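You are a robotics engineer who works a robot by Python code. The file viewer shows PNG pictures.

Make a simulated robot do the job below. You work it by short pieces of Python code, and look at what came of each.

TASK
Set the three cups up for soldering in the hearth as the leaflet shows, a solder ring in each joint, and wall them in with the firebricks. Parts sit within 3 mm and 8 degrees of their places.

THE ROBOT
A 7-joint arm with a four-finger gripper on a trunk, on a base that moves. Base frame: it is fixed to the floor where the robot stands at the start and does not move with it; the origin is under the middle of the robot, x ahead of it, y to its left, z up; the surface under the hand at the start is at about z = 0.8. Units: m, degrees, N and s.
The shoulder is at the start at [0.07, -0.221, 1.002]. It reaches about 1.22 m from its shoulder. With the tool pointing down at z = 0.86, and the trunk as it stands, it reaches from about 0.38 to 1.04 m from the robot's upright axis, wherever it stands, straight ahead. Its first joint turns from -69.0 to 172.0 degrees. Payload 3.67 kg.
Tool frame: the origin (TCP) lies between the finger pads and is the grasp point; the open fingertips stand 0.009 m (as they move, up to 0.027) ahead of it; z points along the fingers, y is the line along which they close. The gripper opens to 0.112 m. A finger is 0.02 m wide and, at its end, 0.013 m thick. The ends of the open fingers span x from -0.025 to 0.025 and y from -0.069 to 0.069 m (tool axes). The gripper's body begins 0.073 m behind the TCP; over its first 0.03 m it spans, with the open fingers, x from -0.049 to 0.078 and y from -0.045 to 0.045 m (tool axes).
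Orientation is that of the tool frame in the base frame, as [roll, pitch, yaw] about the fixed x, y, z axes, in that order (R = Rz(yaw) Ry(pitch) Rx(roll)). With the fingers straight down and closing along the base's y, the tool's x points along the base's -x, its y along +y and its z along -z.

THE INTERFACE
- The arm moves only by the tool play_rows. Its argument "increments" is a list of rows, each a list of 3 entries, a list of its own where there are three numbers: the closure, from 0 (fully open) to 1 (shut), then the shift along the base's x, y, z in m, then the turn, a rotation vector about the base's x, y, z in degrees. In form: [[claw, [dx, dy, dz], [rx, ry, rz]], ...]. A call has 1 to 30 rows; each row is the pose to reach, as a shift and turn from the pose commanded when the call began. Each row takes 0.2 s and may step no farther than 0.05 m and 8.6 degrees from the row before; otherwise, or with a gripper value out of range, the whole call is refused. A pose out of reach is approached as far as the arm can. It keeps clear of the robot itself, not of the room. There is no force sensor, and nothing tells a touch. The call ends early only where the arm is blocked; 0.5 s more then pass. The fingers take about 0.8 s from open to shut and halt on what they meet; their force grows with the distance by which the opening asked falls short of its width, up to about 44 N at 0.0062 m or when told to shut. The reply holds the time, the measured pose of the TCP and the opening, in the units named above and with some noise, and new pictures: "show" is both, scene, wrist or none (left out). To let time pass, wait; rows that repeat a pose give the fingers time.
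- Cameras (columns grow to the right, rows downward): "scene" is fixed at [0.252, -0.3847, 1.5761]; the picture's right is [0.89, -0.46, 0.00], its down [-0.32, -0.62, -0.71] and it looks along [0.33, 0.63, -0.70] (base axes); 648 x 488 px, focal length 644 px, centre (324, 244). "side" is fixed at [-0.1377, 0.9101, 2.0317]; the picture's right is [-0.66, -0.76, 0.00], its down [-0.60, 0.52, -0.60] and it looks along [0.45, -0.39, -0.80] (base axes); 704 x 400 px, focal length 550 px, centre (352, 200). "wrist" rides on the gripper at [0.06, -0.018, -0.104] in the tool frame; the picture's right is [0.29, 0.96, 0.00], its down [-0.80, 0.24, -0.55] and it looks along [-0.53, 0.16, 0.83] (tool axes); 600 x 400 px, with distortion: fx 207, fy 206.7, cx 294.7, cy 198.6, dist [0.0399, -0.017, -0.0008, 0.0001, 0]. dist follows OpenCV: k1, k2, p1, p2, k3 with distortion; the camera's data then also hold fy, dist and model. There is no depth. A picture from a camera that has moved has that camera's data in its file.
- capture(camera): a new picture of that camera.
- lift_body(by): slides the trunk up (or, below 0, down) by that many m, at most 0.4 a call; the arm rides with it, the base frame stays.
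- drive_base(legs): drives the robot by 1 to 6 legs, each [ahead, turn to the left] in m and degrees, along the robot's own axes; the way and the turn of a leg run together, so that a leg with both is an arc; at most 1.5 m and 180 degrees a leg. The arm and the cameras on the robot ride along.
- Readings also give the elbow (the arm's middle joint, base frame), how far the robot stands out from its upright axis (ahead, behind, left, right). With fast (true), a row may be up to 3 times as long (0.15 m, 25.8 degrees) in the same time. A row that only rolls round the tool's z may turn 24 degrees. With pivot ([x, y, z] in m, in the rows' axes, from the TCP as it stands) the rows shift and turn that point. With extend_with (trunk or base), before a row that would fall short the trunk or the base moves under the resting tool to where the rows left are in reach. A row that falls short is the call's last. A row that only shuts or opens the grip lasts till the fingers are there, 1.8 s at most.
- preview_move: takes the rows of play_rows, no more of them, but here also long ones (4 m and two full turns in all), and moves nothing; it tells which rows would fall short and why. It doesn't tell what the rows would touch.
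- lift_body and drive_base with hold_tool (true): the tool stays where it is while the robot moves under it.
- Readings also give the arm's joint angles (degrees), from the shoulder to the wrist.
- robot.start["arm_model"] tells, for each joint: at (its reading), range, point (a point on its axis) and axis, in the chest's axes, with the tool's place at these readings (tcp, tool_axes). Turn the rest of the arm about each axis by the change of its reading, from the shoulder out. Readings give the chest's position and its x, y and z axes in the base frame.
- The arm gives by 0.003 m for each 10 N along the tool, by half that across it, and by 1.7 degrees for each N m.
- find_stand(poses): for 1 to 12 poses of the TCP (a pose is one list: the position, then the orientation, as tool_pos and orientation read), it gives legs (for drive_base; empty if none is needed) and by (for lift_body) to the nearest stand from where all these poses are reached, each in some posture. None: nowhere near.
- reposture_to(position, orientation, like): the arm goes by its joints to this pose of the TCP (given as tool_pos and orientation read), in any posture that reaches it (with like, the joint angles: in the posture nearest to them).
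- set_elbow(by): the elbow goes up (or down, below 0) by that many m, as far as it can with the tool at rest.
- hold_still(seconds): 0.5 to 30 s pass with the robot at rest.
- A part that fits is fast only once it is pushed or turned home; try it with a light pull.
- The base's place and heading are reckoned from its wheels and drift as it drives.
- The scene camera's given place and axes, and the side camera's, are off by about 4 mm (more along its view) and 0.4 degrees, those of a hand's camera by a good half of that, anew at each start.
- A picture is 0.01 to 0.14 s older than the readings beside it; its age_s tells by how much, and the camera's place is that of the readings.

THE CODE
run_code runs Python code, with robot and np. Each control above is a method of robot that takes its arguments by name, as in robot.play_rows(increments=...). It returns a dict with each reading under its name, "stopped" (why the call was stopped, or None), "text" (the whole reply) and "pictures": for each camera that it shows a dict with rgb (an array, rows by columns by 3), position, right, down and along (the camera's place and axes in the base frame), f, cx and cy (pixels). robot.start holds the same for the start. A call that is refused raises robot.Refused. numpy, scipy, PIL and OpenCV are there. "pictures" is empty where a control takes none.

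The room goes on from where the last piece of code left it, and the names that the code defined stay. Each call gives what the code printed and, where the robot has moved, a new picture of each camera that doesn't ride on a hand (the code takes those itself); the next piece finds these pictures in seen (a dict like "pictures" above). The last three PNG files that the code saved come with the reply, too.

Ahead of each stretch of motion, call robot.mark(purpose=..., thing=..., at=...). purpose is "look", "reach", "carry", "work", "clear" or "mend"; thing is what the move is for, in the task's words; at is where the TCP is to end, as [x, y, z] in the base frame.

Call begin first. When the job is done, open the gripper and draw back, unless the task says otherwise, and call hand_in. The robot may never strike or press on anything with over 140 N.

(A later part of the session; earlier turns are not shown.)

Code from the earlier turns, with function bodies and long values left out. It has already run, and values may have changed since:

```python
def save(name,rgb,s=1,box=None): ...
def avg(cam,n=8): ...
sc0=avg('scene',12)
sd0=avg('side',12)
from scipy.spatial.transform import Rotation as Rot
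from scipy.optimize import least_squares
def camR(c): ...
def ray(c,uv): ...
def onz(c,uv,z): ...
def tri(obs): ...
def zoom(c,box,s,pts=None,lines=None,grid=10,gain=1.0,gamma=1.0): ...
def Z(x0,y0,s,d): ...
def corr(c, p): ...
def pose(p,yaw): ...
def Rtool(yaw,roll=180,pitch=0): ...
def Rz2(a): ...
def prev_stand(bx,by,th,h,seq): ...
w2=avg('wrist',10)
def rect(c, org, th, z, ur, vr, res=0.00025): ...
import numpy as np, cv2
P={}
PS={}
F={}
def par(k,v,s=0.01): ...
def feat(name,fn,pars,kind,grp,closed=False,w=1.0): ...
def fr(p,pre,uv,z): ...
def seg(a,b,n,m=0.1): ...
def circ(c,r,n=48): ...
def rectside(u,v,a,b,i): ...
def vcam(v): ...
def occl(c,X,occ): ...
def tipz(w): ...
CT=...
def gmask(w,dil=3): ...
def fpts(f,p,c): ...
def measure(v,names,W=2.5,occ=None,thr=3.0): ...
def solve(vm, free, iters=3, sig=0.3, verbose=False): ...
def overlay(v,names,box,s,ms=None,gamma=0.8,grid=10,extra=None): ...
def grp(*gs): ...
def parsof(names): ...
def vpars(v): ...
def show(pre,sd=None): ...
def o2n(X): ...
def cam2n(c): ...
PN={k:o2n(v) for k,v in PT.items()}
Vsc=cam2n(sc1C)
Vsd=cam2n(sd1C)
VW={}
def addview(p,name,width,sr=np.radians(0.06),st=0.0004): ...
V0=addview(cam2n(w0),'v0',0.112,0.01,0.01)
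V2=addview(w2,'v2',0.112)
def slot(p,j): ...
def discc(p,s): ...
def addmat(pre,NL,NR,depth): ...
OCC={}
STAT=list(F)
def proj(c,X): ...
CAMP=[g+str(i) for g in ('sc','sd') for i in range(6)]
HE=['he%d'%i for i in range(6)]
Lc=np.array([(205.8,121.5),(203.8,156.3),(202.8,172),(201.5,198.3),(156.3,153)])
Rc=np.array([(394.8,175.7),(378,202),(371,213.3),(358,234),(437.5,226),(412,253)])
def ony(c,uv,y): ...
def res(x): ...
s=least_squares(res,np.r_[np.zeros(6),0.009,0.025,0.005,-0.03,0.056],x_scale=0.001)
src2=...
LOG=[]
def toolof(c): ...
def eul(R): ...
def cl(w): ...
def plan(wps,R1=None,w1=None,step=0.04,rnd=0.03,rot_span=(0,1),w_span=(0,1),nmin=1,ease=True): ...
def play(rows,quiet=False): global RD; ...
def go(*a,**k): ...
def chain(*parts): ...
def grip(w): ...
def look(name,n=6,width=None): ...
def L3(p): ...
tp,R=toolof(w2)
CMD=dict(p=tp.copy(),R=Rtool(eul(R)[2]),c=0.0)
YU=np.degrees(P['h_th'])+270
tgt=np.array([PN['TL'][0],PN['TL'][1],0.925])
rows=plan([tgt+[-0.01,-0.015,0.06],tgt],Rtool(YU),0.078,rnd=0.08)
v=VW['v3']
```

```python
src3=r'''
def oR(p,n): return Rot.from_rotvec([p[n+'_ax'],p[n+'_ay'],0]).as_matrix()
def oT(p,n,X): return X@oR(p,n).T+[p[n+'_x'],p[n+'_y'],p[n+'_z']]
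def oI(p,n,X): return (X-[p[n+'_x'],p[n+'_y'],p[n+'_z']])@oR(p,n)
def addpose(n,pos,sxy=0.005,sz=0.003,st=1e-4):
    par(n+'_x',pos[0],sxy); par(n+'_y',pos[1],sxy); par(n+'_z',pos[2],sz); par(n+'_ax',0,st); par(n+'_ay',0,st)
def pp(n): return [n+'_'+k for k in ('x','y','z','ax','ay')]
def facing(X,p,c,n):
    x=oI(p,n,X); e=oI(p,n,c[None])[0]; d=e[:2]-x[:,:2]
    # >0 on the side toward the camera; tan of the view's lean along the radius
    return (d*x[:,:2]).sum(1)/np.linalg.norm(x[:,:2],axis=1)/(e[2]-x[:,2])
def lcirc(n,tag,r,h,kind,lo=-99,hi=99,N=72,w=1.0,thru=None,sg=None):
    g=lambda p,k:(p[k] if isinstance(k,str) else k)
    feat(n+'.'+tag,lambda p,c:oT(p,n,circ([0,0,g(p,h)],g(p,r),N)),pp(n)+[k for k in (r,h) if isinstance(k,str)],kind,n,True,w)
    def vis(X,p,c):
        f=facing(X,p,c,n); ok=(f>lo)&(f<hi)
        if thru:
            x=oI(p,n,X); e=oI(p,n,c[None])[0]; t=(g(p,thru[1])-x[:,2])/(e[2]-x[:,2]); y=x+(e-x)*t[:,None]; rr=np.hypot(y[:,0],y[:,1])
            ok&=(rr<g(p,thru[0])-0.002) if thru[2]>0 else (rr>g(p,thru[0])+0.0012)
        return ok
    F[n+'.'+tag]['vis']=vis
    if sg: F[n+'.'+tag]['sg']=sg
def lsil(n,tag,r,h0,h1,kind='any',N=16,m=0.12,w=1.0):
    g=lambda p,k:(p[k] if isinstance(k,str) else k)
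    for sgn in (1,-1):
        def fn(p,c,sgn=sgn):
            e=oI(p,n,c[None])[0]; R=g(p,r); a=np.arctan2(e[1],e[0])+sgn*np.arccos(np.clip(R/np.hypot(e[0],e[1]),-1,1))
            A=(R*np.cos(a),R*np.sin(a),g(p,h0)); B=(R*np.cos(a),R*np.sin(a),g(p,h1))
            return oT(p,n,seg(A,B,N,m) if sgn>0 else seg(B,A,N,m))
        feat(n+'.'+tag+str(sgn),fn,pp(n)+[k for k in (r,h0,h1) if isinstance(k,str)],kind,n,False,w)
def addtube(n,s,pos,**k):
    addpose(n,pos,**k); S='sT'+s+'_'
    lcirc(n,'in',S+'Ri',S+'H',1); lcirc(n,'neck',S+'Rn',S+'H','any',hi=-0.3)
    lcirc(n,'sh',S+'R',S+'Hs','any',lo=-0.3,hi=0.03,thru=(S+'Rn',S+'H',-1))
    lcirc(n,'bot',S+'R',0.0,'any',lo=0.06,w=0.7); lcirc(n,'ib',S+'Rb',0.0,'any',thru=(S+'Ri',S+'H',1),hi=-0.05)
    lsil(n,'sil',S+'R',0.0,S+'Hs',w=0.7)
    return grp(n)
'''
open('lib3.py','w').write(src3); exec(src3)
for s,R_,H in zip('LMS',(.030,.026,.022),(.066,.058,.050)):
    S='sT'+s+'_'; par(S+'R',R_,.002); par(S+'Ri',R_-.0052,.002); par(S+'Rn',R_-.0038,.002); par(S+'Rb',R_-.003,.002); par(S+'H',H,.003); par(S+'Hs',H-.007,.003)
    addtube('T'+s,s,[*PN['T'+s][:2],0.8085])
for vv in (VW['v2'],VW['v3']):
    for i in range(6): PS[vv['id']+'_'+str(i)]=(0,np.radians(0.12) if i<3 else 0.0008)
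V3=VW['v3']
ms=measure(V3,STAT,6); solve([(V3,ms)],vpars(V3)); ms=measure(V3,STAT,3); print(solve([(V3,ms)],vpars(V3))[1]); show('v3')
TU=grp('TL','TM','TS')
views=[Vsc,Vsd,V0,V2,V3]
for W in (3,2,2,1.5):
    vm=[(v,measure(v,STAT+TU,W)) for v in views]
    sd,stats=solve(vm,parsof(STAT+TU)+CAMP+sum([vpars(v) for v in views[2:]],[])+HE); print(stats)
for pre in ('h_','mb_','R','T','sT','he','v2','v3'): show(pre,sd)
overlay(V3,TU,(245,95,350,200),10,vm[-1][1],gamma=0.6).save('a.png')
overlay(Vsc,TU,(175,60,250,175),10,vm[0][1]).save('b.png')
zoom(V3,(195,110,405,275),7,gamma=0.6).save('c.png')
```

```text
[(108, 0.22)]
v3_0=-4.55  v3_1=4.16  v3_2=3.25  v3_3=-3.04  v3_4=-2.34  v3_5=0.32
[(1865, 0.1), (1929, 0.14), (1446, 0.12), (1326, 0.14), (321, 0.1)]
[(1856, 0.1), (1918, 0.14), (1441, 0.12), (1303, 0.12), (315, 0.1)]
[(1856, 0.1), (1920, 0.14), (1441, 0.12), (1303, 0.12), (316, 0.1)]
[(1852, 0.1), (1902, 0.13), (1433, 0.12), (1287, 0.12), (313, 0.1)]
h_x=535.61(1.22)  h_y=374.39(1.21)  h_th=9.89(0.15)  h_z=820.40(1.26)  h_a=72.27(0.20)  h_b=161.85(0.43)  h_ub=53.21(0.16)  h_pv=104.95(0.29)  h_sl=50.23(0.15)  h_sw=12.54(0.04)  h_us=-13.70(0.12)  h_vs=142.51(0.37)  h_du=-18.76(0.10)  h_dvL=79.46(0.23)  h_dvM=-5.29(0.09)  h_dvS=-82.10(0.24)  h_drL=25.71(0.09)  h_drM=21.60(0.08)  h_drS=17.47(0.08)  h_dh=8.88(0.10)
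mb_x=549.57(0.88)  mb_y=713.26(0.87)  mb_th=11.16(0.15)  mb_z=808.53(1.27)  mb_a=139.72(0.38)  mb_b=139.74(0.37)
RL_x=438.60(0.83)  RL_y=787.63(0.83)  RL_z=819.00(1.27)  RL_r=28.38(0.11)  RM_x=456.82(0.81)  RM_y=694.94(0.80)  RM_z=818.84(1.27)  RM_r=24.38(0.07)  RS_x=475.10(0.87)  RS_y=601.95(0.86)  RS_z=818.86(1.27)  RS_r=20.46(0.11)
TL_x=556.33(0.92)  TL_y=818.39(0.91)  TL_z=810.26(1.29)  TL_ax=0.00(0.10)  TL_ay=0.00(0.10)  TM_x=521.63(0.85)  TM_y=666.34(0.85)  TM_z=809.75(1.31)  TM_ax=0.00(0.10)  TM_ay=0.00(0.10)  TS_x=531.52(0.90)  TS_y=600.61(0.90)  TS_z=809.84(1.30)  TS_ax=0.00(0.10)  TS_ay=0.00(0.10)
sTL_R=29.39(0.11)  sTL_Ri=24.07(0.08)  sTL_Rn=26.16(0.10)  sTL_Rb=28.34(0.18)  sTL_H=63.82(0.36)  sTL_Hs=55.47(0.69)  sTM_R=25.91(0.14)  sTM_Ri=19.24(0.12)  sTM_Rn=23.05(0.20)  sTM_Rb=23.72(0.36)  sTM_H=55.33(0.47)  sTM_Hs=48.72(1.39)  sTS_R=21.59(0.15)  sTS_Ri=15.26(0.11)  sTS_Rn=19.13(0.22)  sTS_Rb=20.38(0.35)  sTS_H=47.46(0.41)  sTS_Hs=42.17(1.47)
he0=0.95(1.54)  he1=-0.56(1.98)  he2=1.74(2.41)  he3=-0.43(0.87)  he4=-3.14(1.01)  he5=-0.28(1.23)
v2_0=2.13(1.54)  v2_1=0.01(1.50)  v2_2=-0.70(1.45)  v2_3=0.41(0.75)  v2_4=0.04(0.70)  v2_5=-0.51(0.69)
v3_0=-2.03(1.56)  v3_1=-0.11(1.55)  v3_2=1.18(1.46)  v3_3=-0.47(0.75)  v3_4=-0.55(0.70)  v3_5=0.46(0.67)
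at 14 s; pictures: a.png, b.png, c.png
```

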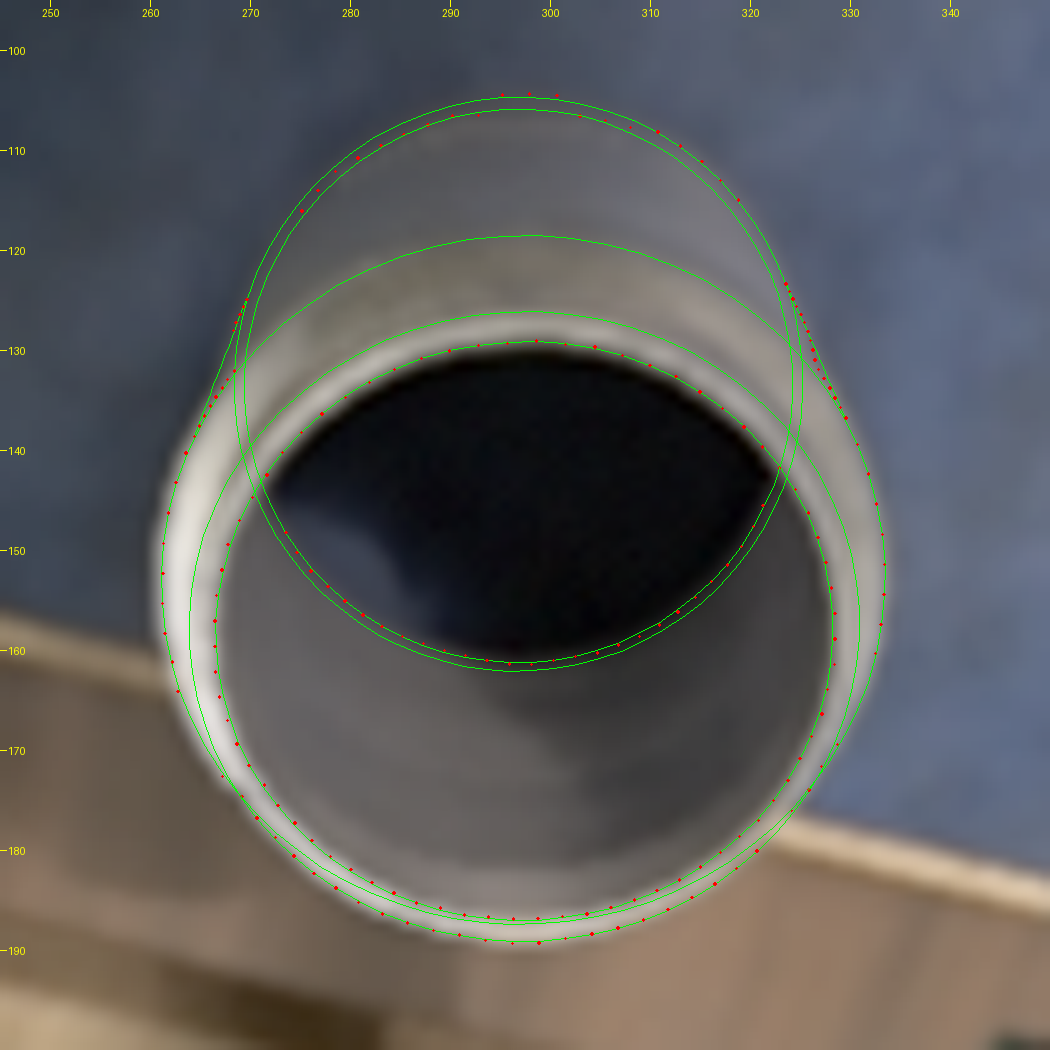

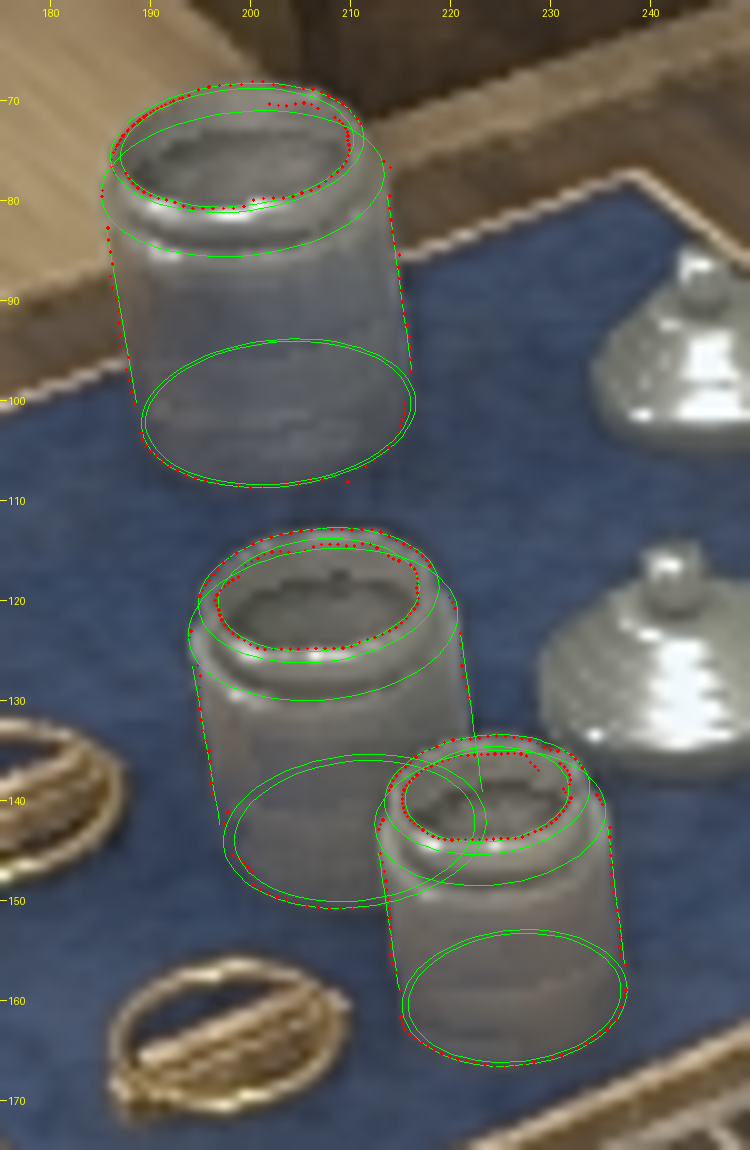

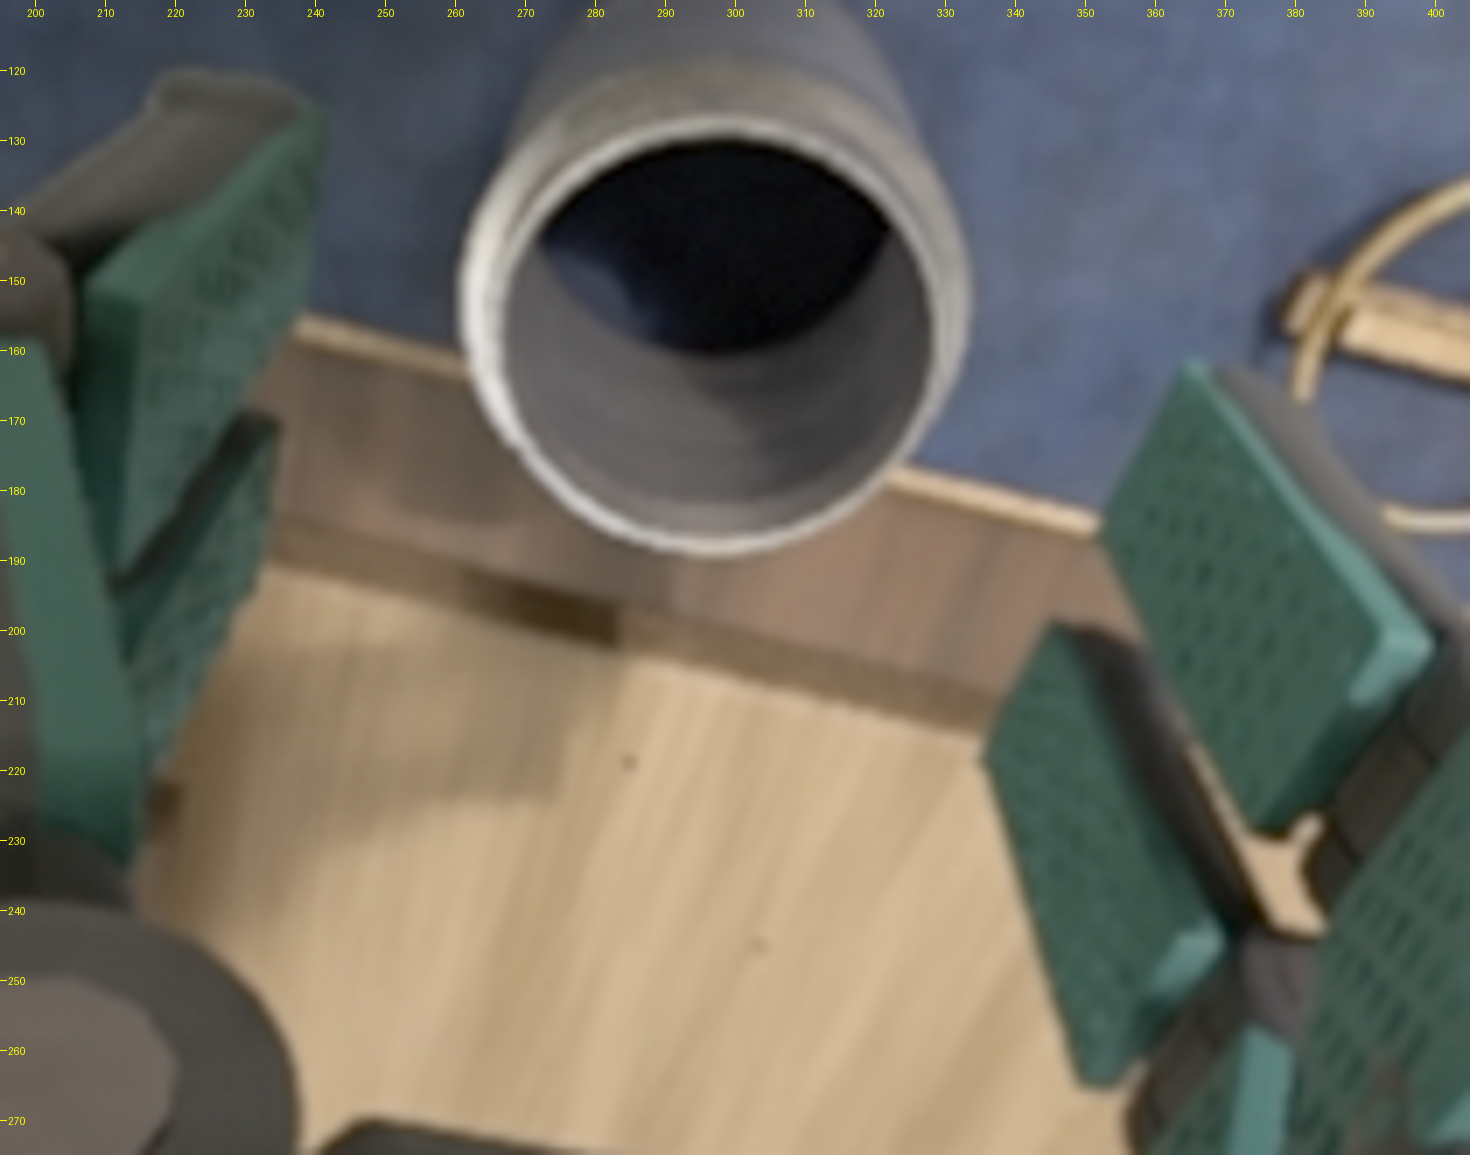

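```python
FO=[(0.1121,{'L1':Lc[0],'L2':Lc[1],'L3':Lc[2],'L4':Lc[3],'Lb':Lc[4],'R1':Rc[0],'R2':Rc[1],'R3':Rc[2],'R4':Rc[3],'Rb':Rc[4]}),
    (0.0784,{'L1':(241.8,124.5),'L3':(235,170),'L4':(231.5,194.5),'Lb':(214.5,151.5),'R1':(364.5,161),'R2':(351.5,186),'R3':(345.3,198.5),'R4':(335,218.5),'Rb':(392,201.5)})]
def fitfingers(FO,rot_sig=0.002,verbose=True):
    n=len(FO); he=np.array([P[k] for k in HE])
    def res(x):
        c=corr(CT,x[:6]); x1,x2,Lp,dw=x[6:10]; r=[]
        for (w,o),tz in zip(FO,x[10:]):
            for k,uv in o.items():
                y=(w/2+dw)*(1 if k[0]=='R' else -1); X={'1':(x1,y,tz),'2':(x2,y,tz),'3':(-x2,y,tz),'4':(-x1,y,tz),'b':(x1,y,tz-Lp)}[k[1]]
                r+=list((proj(c,np.array(X))[0]-uv)/0.4)
        return np.r_[r,(x[:3]-he[:3])/rot_sig,x[3:6]/0.004,(x[10]-0.009)/0.0001,dw/0.0003]
    s=least_squares(res,np.r_[np.zeros(6),0.025,0.005,0.045,0,0.009,[0.02]*(n-1)],x_scale=0.001,loss='soft_l1')
    if verbose: print((s.x*1000).round(2),'\n',s.fun.round(1),'\n',corr(CT,s.x[:6])['position'])
    return s.x
xf=fitfingers(FO)
xf2=fitfingers(FO,0.01)
print(corr(CT,np.array([P[k] for k in HE]))['position'])
```

```text
[ 0.31  9.5  -0.72  1.28 -1.6  -7.36 25.69  5.2  46.69  1.27  9.   20.84] 
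 [-1.2 -1.3 -0.4 -1.3  0.1 -2.3 -0.2 -1.6  0.1  1.1  0.1  0.3  0.4 -0.3 -0.7  0.7 -0.8  0.4  1.  -0.6 -0.2  0.8  0.5 -0.2  0.1 -0.5  5.9  6.8  0.6
  0.  -0.7  2.1 -0.4 -0.  -1.5  1.6 -0.  -1.2 -0.3  5.  -1.2  0.3 -0.4 -1.8  0.   4.2] 
 [ 0.0658 -0.0183 -0.1071]
[-2.58 13.04 -1.46  1.8  -1.18 -7.95 25.78  5.21 46.94  1.48  9.   20.93] 
 [-1.1 -0.7 -0.2 -0.9  0.5 -2.   0.3 -1.4 -0.6  0.8 -0.   0.1  0.5 -0.3 -0.4  0.7 -0.4  0.5  0.8 -1.2 -0.5  1.2  0.5 -0.   0.3 -0.3  4.7  6.4  0.5
 -0.  -0.5  2.1 -0.1  0.  -1.   1.7 -0.4 -1.7 -0.4  1.4 -0.3  0.4 -0.3 -2.   0.   4.9] 
 [ 0.066  -0.0178 -0.1078]
[ 0.0628 -0.0192 -0.1003]
at 14 s; pictures: none, as the robot has not moved
```

```python
sc3=avg('scene',8); sd3=avg('side',8)
def fixview(p,base):
    v={k:base[k] for k in ('position','right','down','along','f','cx','cy','g')}; v['rgb']=p['rgb']; v['occ']=dict(OCC); return v
S0=fixview(sc0,Vsc); S3=fixview(sc3,Vsc); D0=fixview(sd0,Vsd); D3=fixview(sd3,Vsd)
def padlines(v,CTc,w,tz,L=0.045):
    c,_=vcam(v); R=camR(c).T@camR(CTc); t=c['position']-R@CTc['position']; out=[]
    for sy in (-1,1):
        for x0,x1 in ((.005,.025),(-.025,-.005)):
            out.append(np.array([(x0,sy*w/2,tz-L),(x0,sy*w/2,tz),(x1,sy*w/2,tz),(x1,sy*w/2,tz-L)])@R.T+t)
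    return out
CTc=corr(CT,np.r_[[P[k] for k in HE[:3]],0,0,0]); CTc['position']=np.array([0.0632,-0.0184,-0.1041])
overlay(S0,[],(285,100,400,220),10,gamma=0.55,extra=padlines(V0,CTc,0.1121,0.009)).save('a.png')
overlay(S3,[],(170,0,250,80),14,gamma=0.55,extra=padlines(V3,CTc,0.0784,0.0195)).save('b.png')
overlay(V3,[],(195,110,405,275),7,gamma=0.6,extra=padlines(V3,CTc,0.0784,0.0195)).save('c.png')
```

```text
at 14 s; pictures: a.png, b.png, c.png
```

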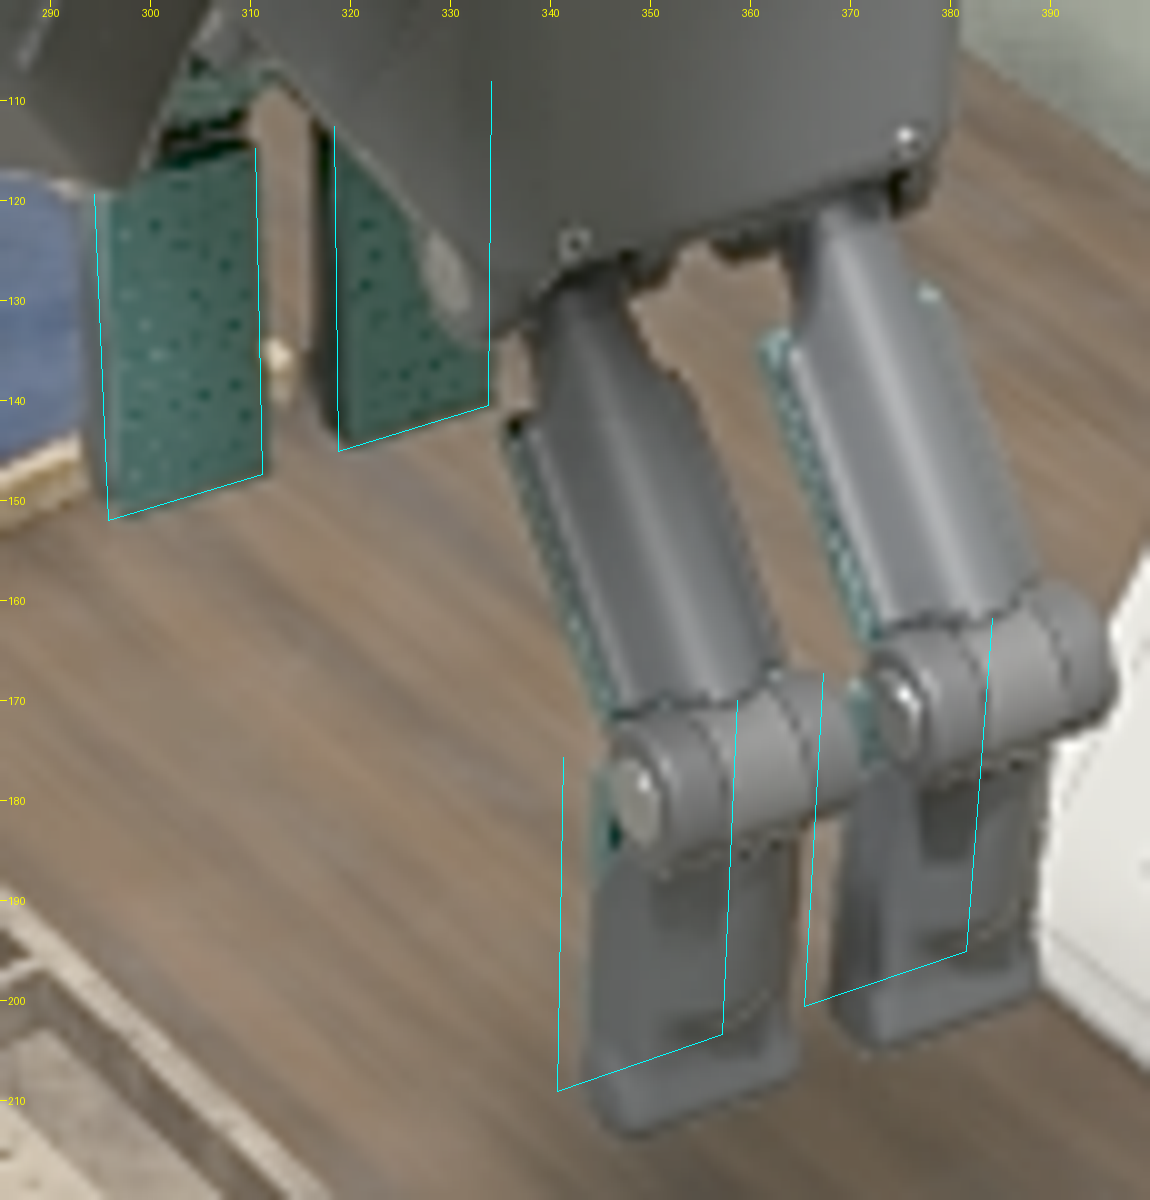

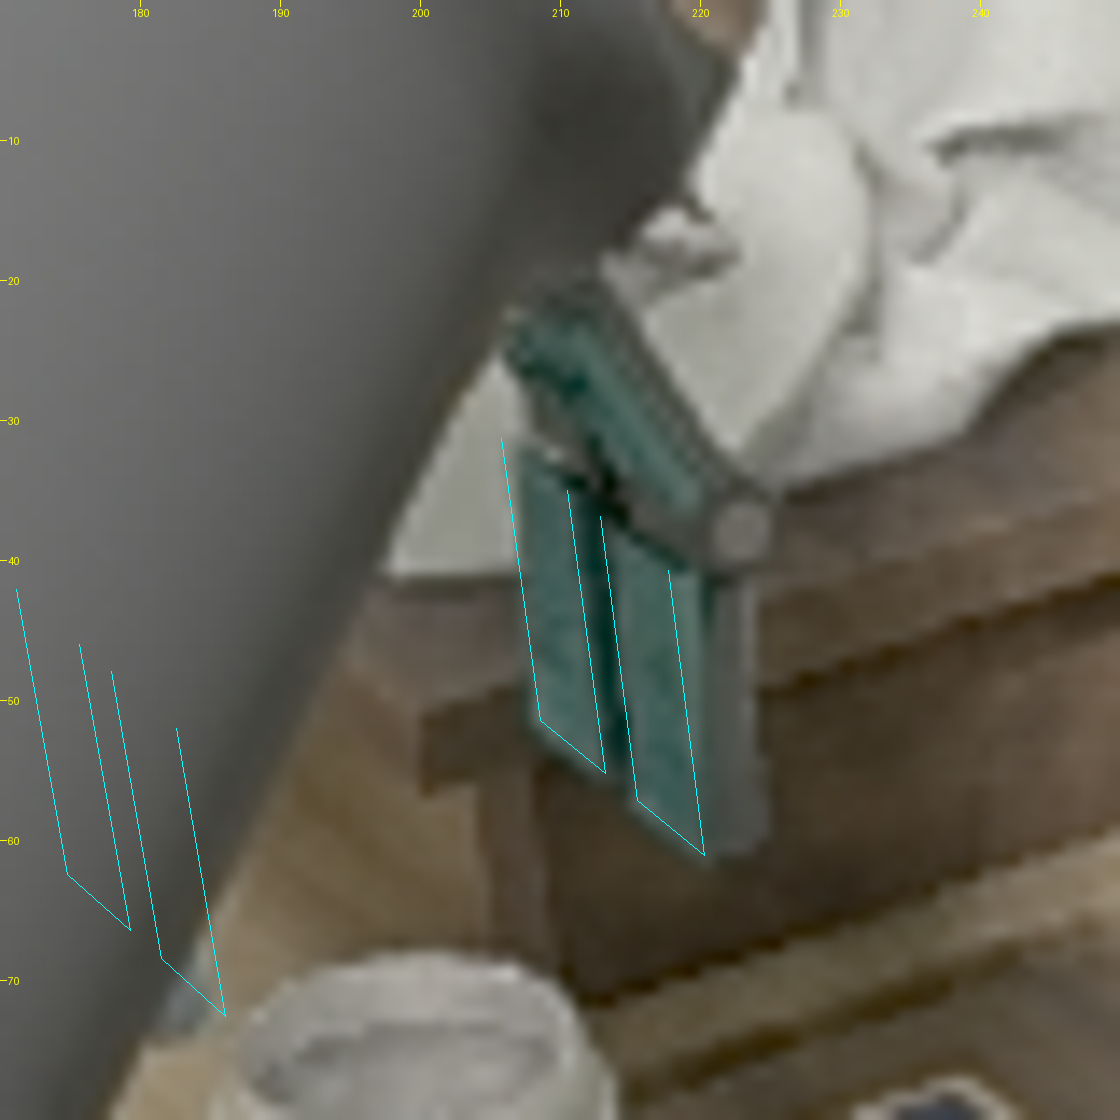

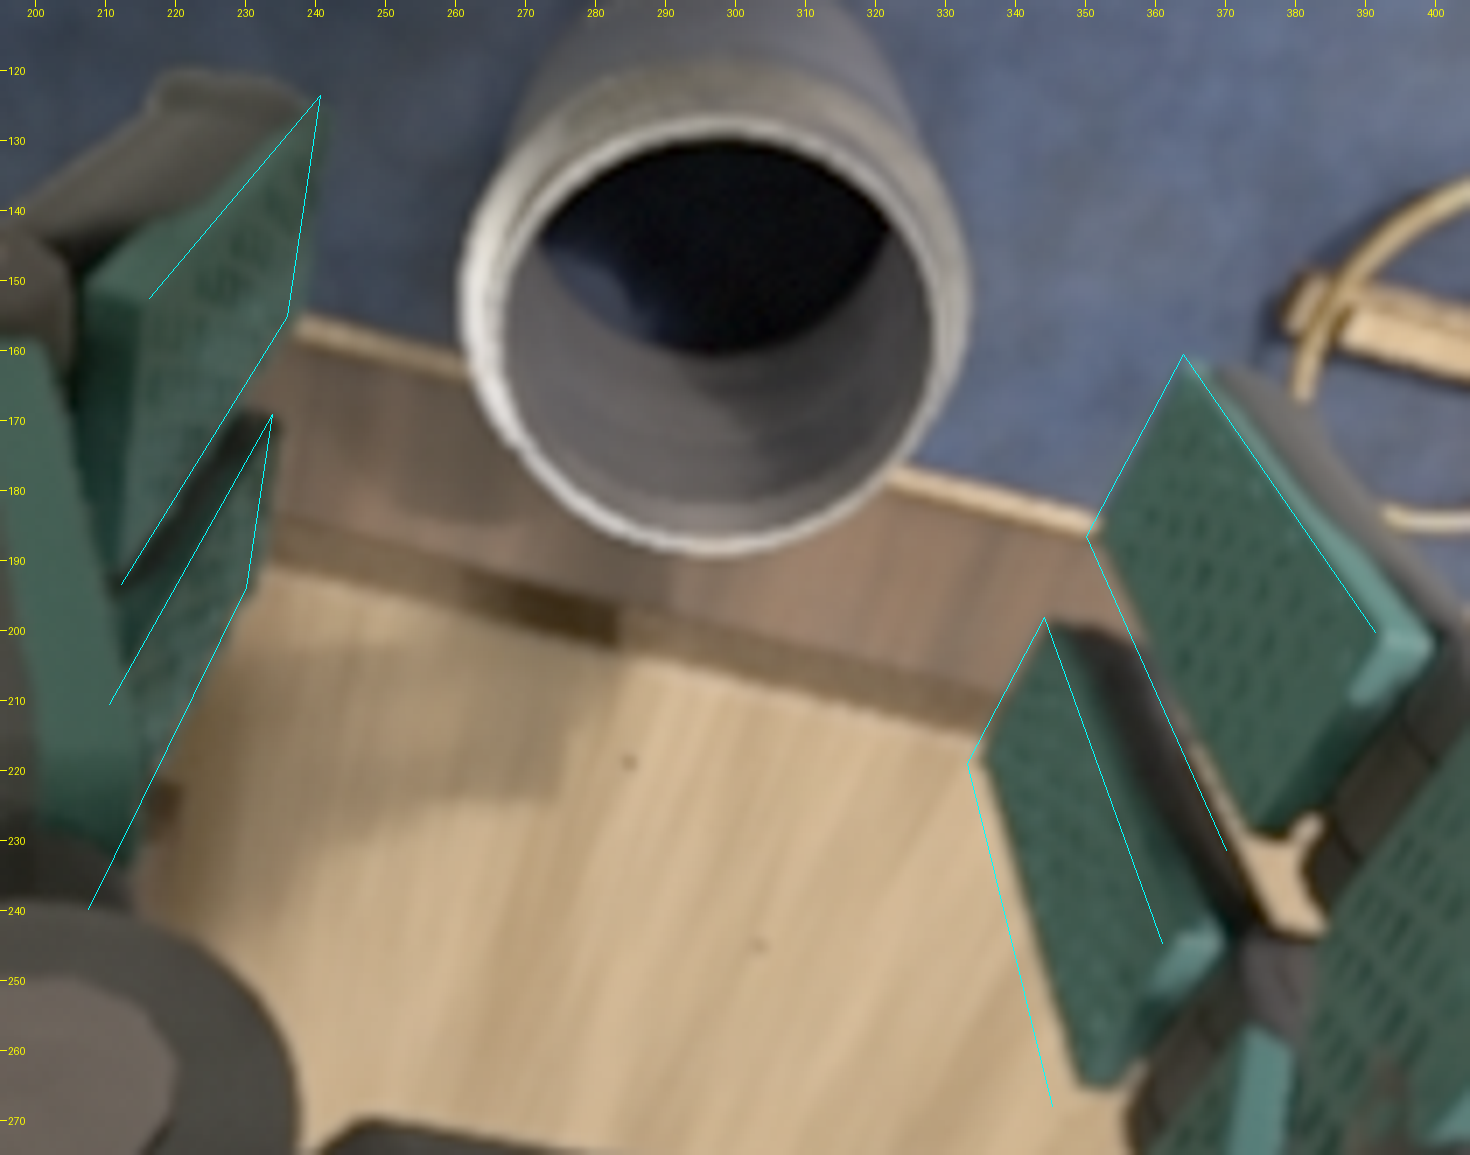

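```python
TIPZ=[0.0293,0.0293,0.0281,0.0255,0.0217,0.0158,0.0113]
d=np.array([0.0027,-0.001,0.0]); dc=camR(CT)@d
for i in range(3): PS['he%d'%(i+3)]=(dc[i],0.0007)
def CTC(): return corr(CT,np.array([P[k] for k in HE]))
def gmask(w,dil=3):
    m=np.zeros((400,600),'uint8'); t=tipz(w); C=CTC()
    cv2.fillPoly(m,[np.int32([(30,400),(115,288),(145,270),(170,245),(200,237),(228,245),(239,268),(400,293),(410,280),(440,285),(470,320),(530,400)])],1)
    for sy in (-1,1):
        for x0,x1 in ((0.0045,0.0255),(-0.0255,-0.0045)):
            A=[(x,sy*y,z) for x in (x0,x1) for y,z in ((w/2,t),(w/2+0.0135,t),(w/2+0.002,t-0.047),(w/2+0.016,t-0.036))]
            B=[(x,sy*y,z) for x in (x0,x1+0.001) for y,z in ((w/2+0.004,t-0.05),(w/2+0.022,t-0.038),(w/2+0.022,t-0.055),(0.024,-0.066),(0.042,-0.072))]
            for Q in (A,B): cv2.fillConvexPoly(m,cv2.convexHull(np.int32(proj(C,np.array(Q)))),1)
    return cv2.dilate(m,np.ones((2*dil+1,2*dil+1),'uint8'))>0
def addview(p,name,width,sr=np.radians(0.12),st=0.0008):
    v=dict(p); v['g']='he'; v['id']=name; v['width']=width; v['mask']=gmask(width)
    for i in range(6): par(name+'_'+str(i),0,sr if i<3 else st)
    VW[name]=v; return v
def toolv(v):
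    c,_=vcam(v); C=CTC(); R=camR(c).T@camR(C); return c['position']-R@C['position'],R
for s in 'LMS': PS['T'+s+'_z']=(P['mb_z'],0.0002)
PS['mb_z']=(P['mb_z'],0.0002)
for W in (2,1.5):
    vm=[(v,measure(v,STAT+TU,W)) for v in views]
    sd,stats=solve(vm,parsof(STAT+TU)+CAMP+sum([vpars(v) for v in views[2:]],[])+HE); print(stats)
for pre in ('T','sT','he','v2','v3'): show(pre,sd)
t,R=toolv(V3); off=t-CMD['p']; print('tool-cmd',off*1000,eul(R),CTC()['position'])
tgt=np.array([P['TL_x'],P['TL_y'],0.8695])-off
rows=plan([tgt],nmin=4)
play(rows+[(cl(0.054),tgt,CMD['R'])])
v=look('v4'); save('a.png',v['rgb'],2); zoom(v,(210,110,400,290),7,gamma=0.7).save('b.png')
```

```text
[(1856, 0.1), (1918, 0.14), (1441, 0.12), (1300, 0.13), (314, 0.1)]
[(1845, 0.1), (1886, 0.14), (1426, 0.12), (1279, 0.13), (311, 0.1)]
TL_x=556.53(0.80)  TL_y=818.46(0.77)  TL_z=808.73(0.18)  TL_ax=0.00(0.10)  TL_ay=0.00(0.10)  TM_x=521.67(0.71)  TM_y=666.05(0.71)  TM_z=808.62(0.19)  TM_ax=0.00(0.10)  TM_ay=0.00(0.10)  TS_x=531.58(0.74)  TS_y=600.25(0.73)  TS_z=808.68(0.18)  TS_ax=0.00(0.10)  TS_ay=0.00(0.10)
sTL_R=29.42(0.09)  sTL_Ri=24.13(0.07)  sTL_Rn=26.21(0.09)  sTL_Rb=28.80(0.15)  sTL_H=65.04(0.28)  sTL_Hs=56.85(0.63)  sTM_R=25.92(0.13)  sTM_Ri=19.28(0.12)  sTM_Rn=23.12(0.19)  sTM_Rb=24.11(0.33)  sTM_H=56.14(0.30)  sTM_Hs=49.61(1.30)  sTS_R=21.55(0.14)  sTS_Ri=15.29(0.11)  sTS_Rn=19.16(0.22)  sTS_Rb=20.63(0.33)  sTS_H=48.23(0.29)  sTS_Hs=43.07(1.45)
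he0=1.01(1.54)  he1=-0.58(1.92)  he2=1.39(2.33)  he3=-0.48(0.56)  he4=-3.10(0.56)  he5=-1.07(0.59)
v2_0=2.24(1.55)  v2_1=0.36(1.50)  v2_2=-0.58(1.45)  v2_3=0.33(0.68)  v2_4=-0.23(0.63)  v2_5=-0.45(0.68)
v3_0=-2.12(1.56)  v3_1=-0.47(1.54)  v3_2=0.98(1.46)  v3_3=-0.71(0.69)  v3_4=-0.70(0.63)  v3_5=1.12(0.55)
tool-cmd [ 0.1272  0.1092 -0.0414] [  0.0193   0.0901 279.8479] [ 0.0632 -0.0194 -0.101 ]
t 15.7 n 5 pos [0.5578, 0.8186, 0.8693] err mm [ 1.4  0.2 -0.2] ori [-179.9, 0.1, -80.1] w 0.0586 q [126.3, -9.7, 53.1, 79.9, -41.0, -62.9, -17.0] chest z 1.0025
v4 cam-tool - cmd mm [2.13 0.38 1.5 ] rpy [  0.05   0.15 279.8 ] cmd [  0.     0.   279.77]
at 16 s; pictures: scene, side, a.png, b.png
```

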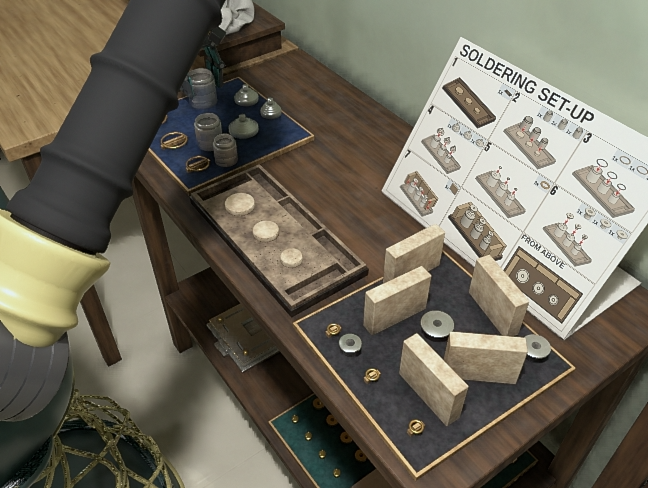

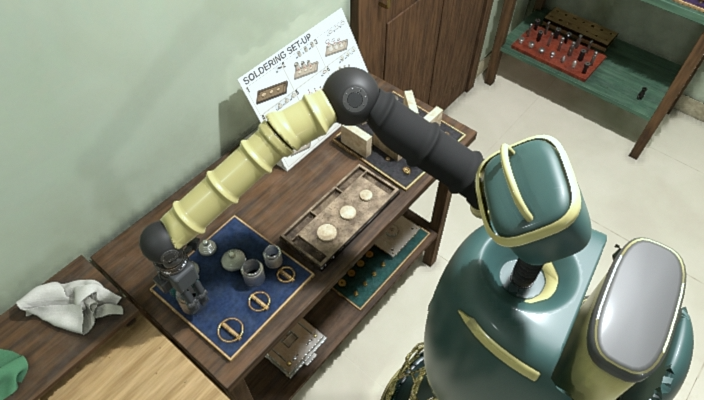

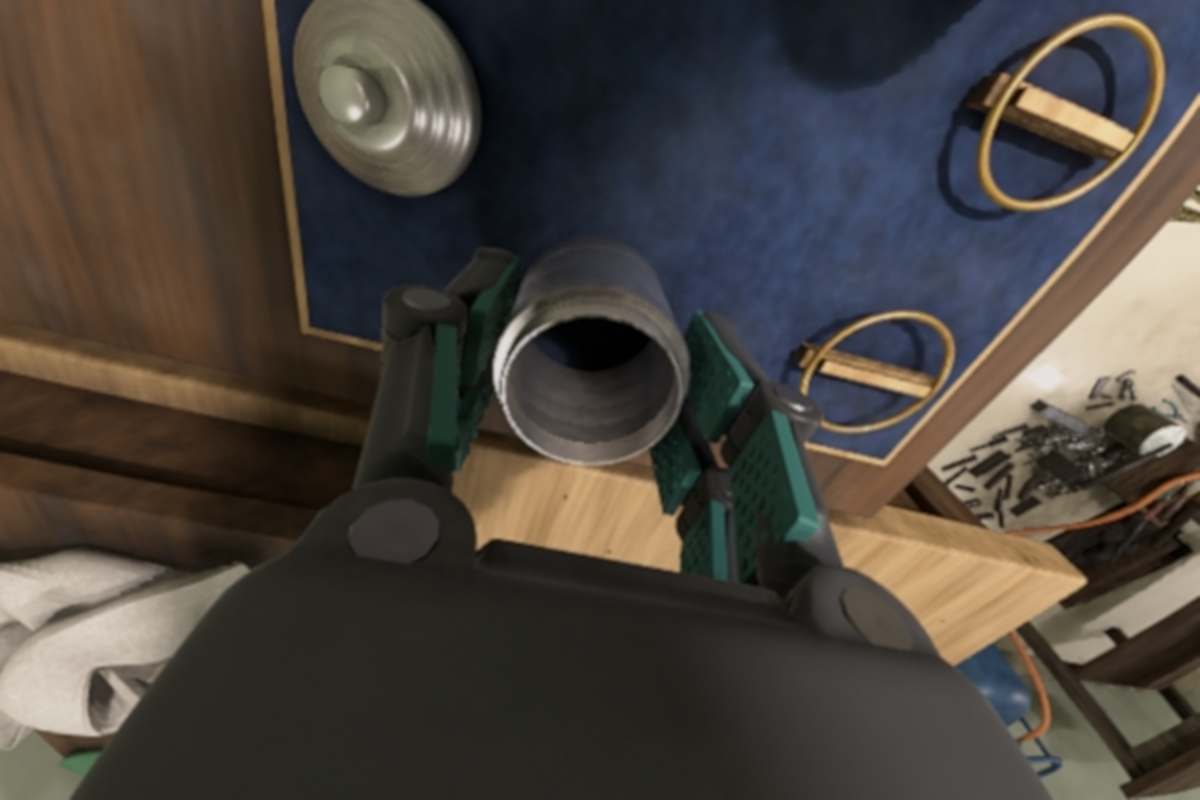

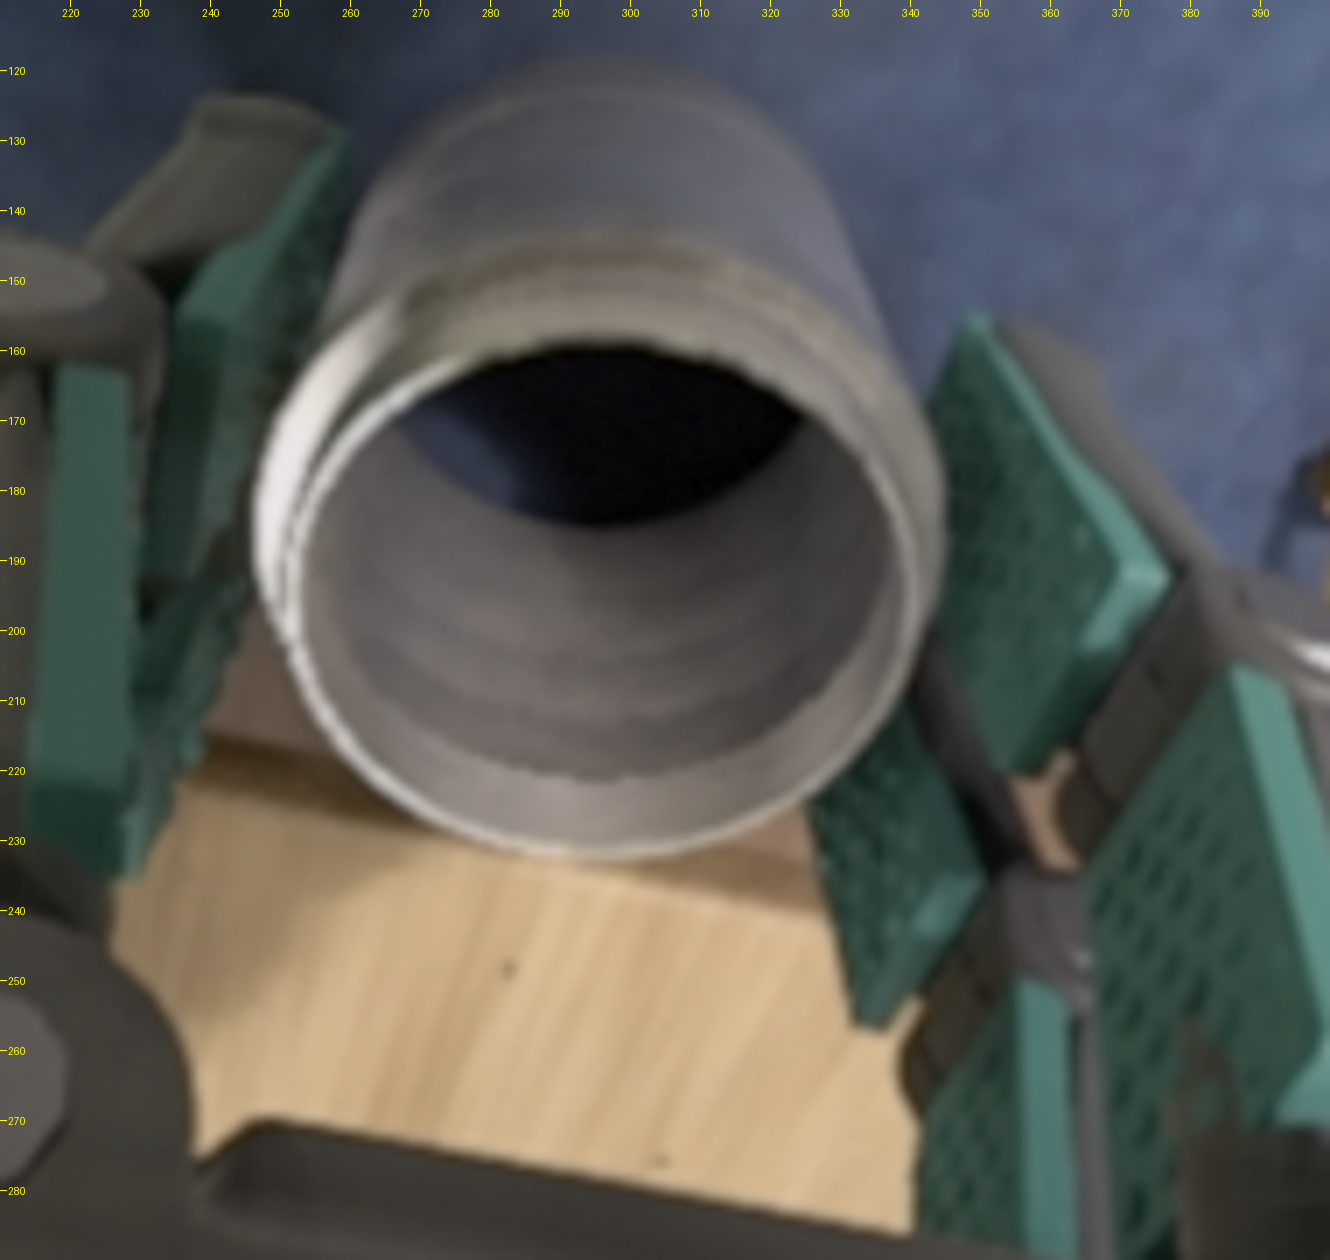

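```python
V4=VW['v4']
def localize(v,names,Ws=(6,3,1.5),extra=[],verbose=True):
    for W in Ws:
        ms=measure(v,names,W); sd,stats=solve([(v,ms)],vpars(v)+extra)
    t,R=toolv(v)
    if verbose: print(v['id'],stats,'tool-cmd',((t-v['cmd']['p'])*1000).round(2),'rpy',eul(R).round(2),'sd',np.round([sd[k]*1000 for k in vpars(v)],2))
    v['ms']=ms; return ms
for i in range(6): PS['v4_%d'%i]=(0,0.004 if i<3 else 0.003)
t,R=toolv(V4)
ms=localize(V4,STAT); show('v4')
addtube('TLg','L',[P['TL_x'],P['TL_y'],P['TL_z']],sz=0.0005,st=0.02)
V4['occ'].pop('TL'); V4['mask']=gmask(0.0586,1)
def clearheld(v,n,R_,H):
    # the held part hides the fingers behind it: take its outline out of the mask's far fingers
    c,_=vcam(v); m=np.zeros((400,600),'uint8'); X=np.r_[oT(P,n,circ([0,0,H],R_))]
    cv2.fillConvexPoly(m,cv2.convexHull(np.int32(proj(c,X))),1); v['mask']=v['mask']&~(cv2.dilate(m,np.ones((5,5),'uint8'))>0)
clearheld(V4,'TLg',0.0294,0.058)
for W in (3,2,1.5):
    m2=measure(V4,grp('TLg'),W); sd,stats=solve([(V4,m2)],pp('TLg')+['sTL_Ri','sTL_Rn','sTL_Rb'])
show('TL',sd); show('sTL',sd); print(stats)
ms.update(m2); overlay(V4,grp('TLg'),(235,110,355,245),9,ms,gamma=0.7).save('a.png'); overlay(V4,grp('mb_','RL','RM'),(100,0,600,260),3,ms).save('b.png')
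```

```text
v4 [(101, 0.09)] tool-cmd [1.36 0.51 0.76] rpy [  0.03   0.1  279.92] sd [1.22 0.82 1.29 0.21 0.36 0.12]
v4_0=-0.77  v4_1=-1.62  v4_2=1.40  v4_3=0.44  v4_4=0.06  v4_5=0.87
TL_x=556.53  TL_y=818.46  TL_z=808.73  TL_ax=0.00  TL_ay=0.00  TLg_x=557.67(0.09)  TLg_y=818.27(0.11)  TLg_z=808.40(0.16)  TLg_ax=4.14(1.98)  TLg_ay=-0.18(1.66)
sTL_R=29.42  sTL_Ri=24.34(0.05)  sTL_Rn=25.98(0.07)  sTL_Rb=28.77(0.15)  sTL_H=65.04  sTL_Hs=56.85
[(191, 0.11)]
at 16 s; pictures: a.png, b.png
```

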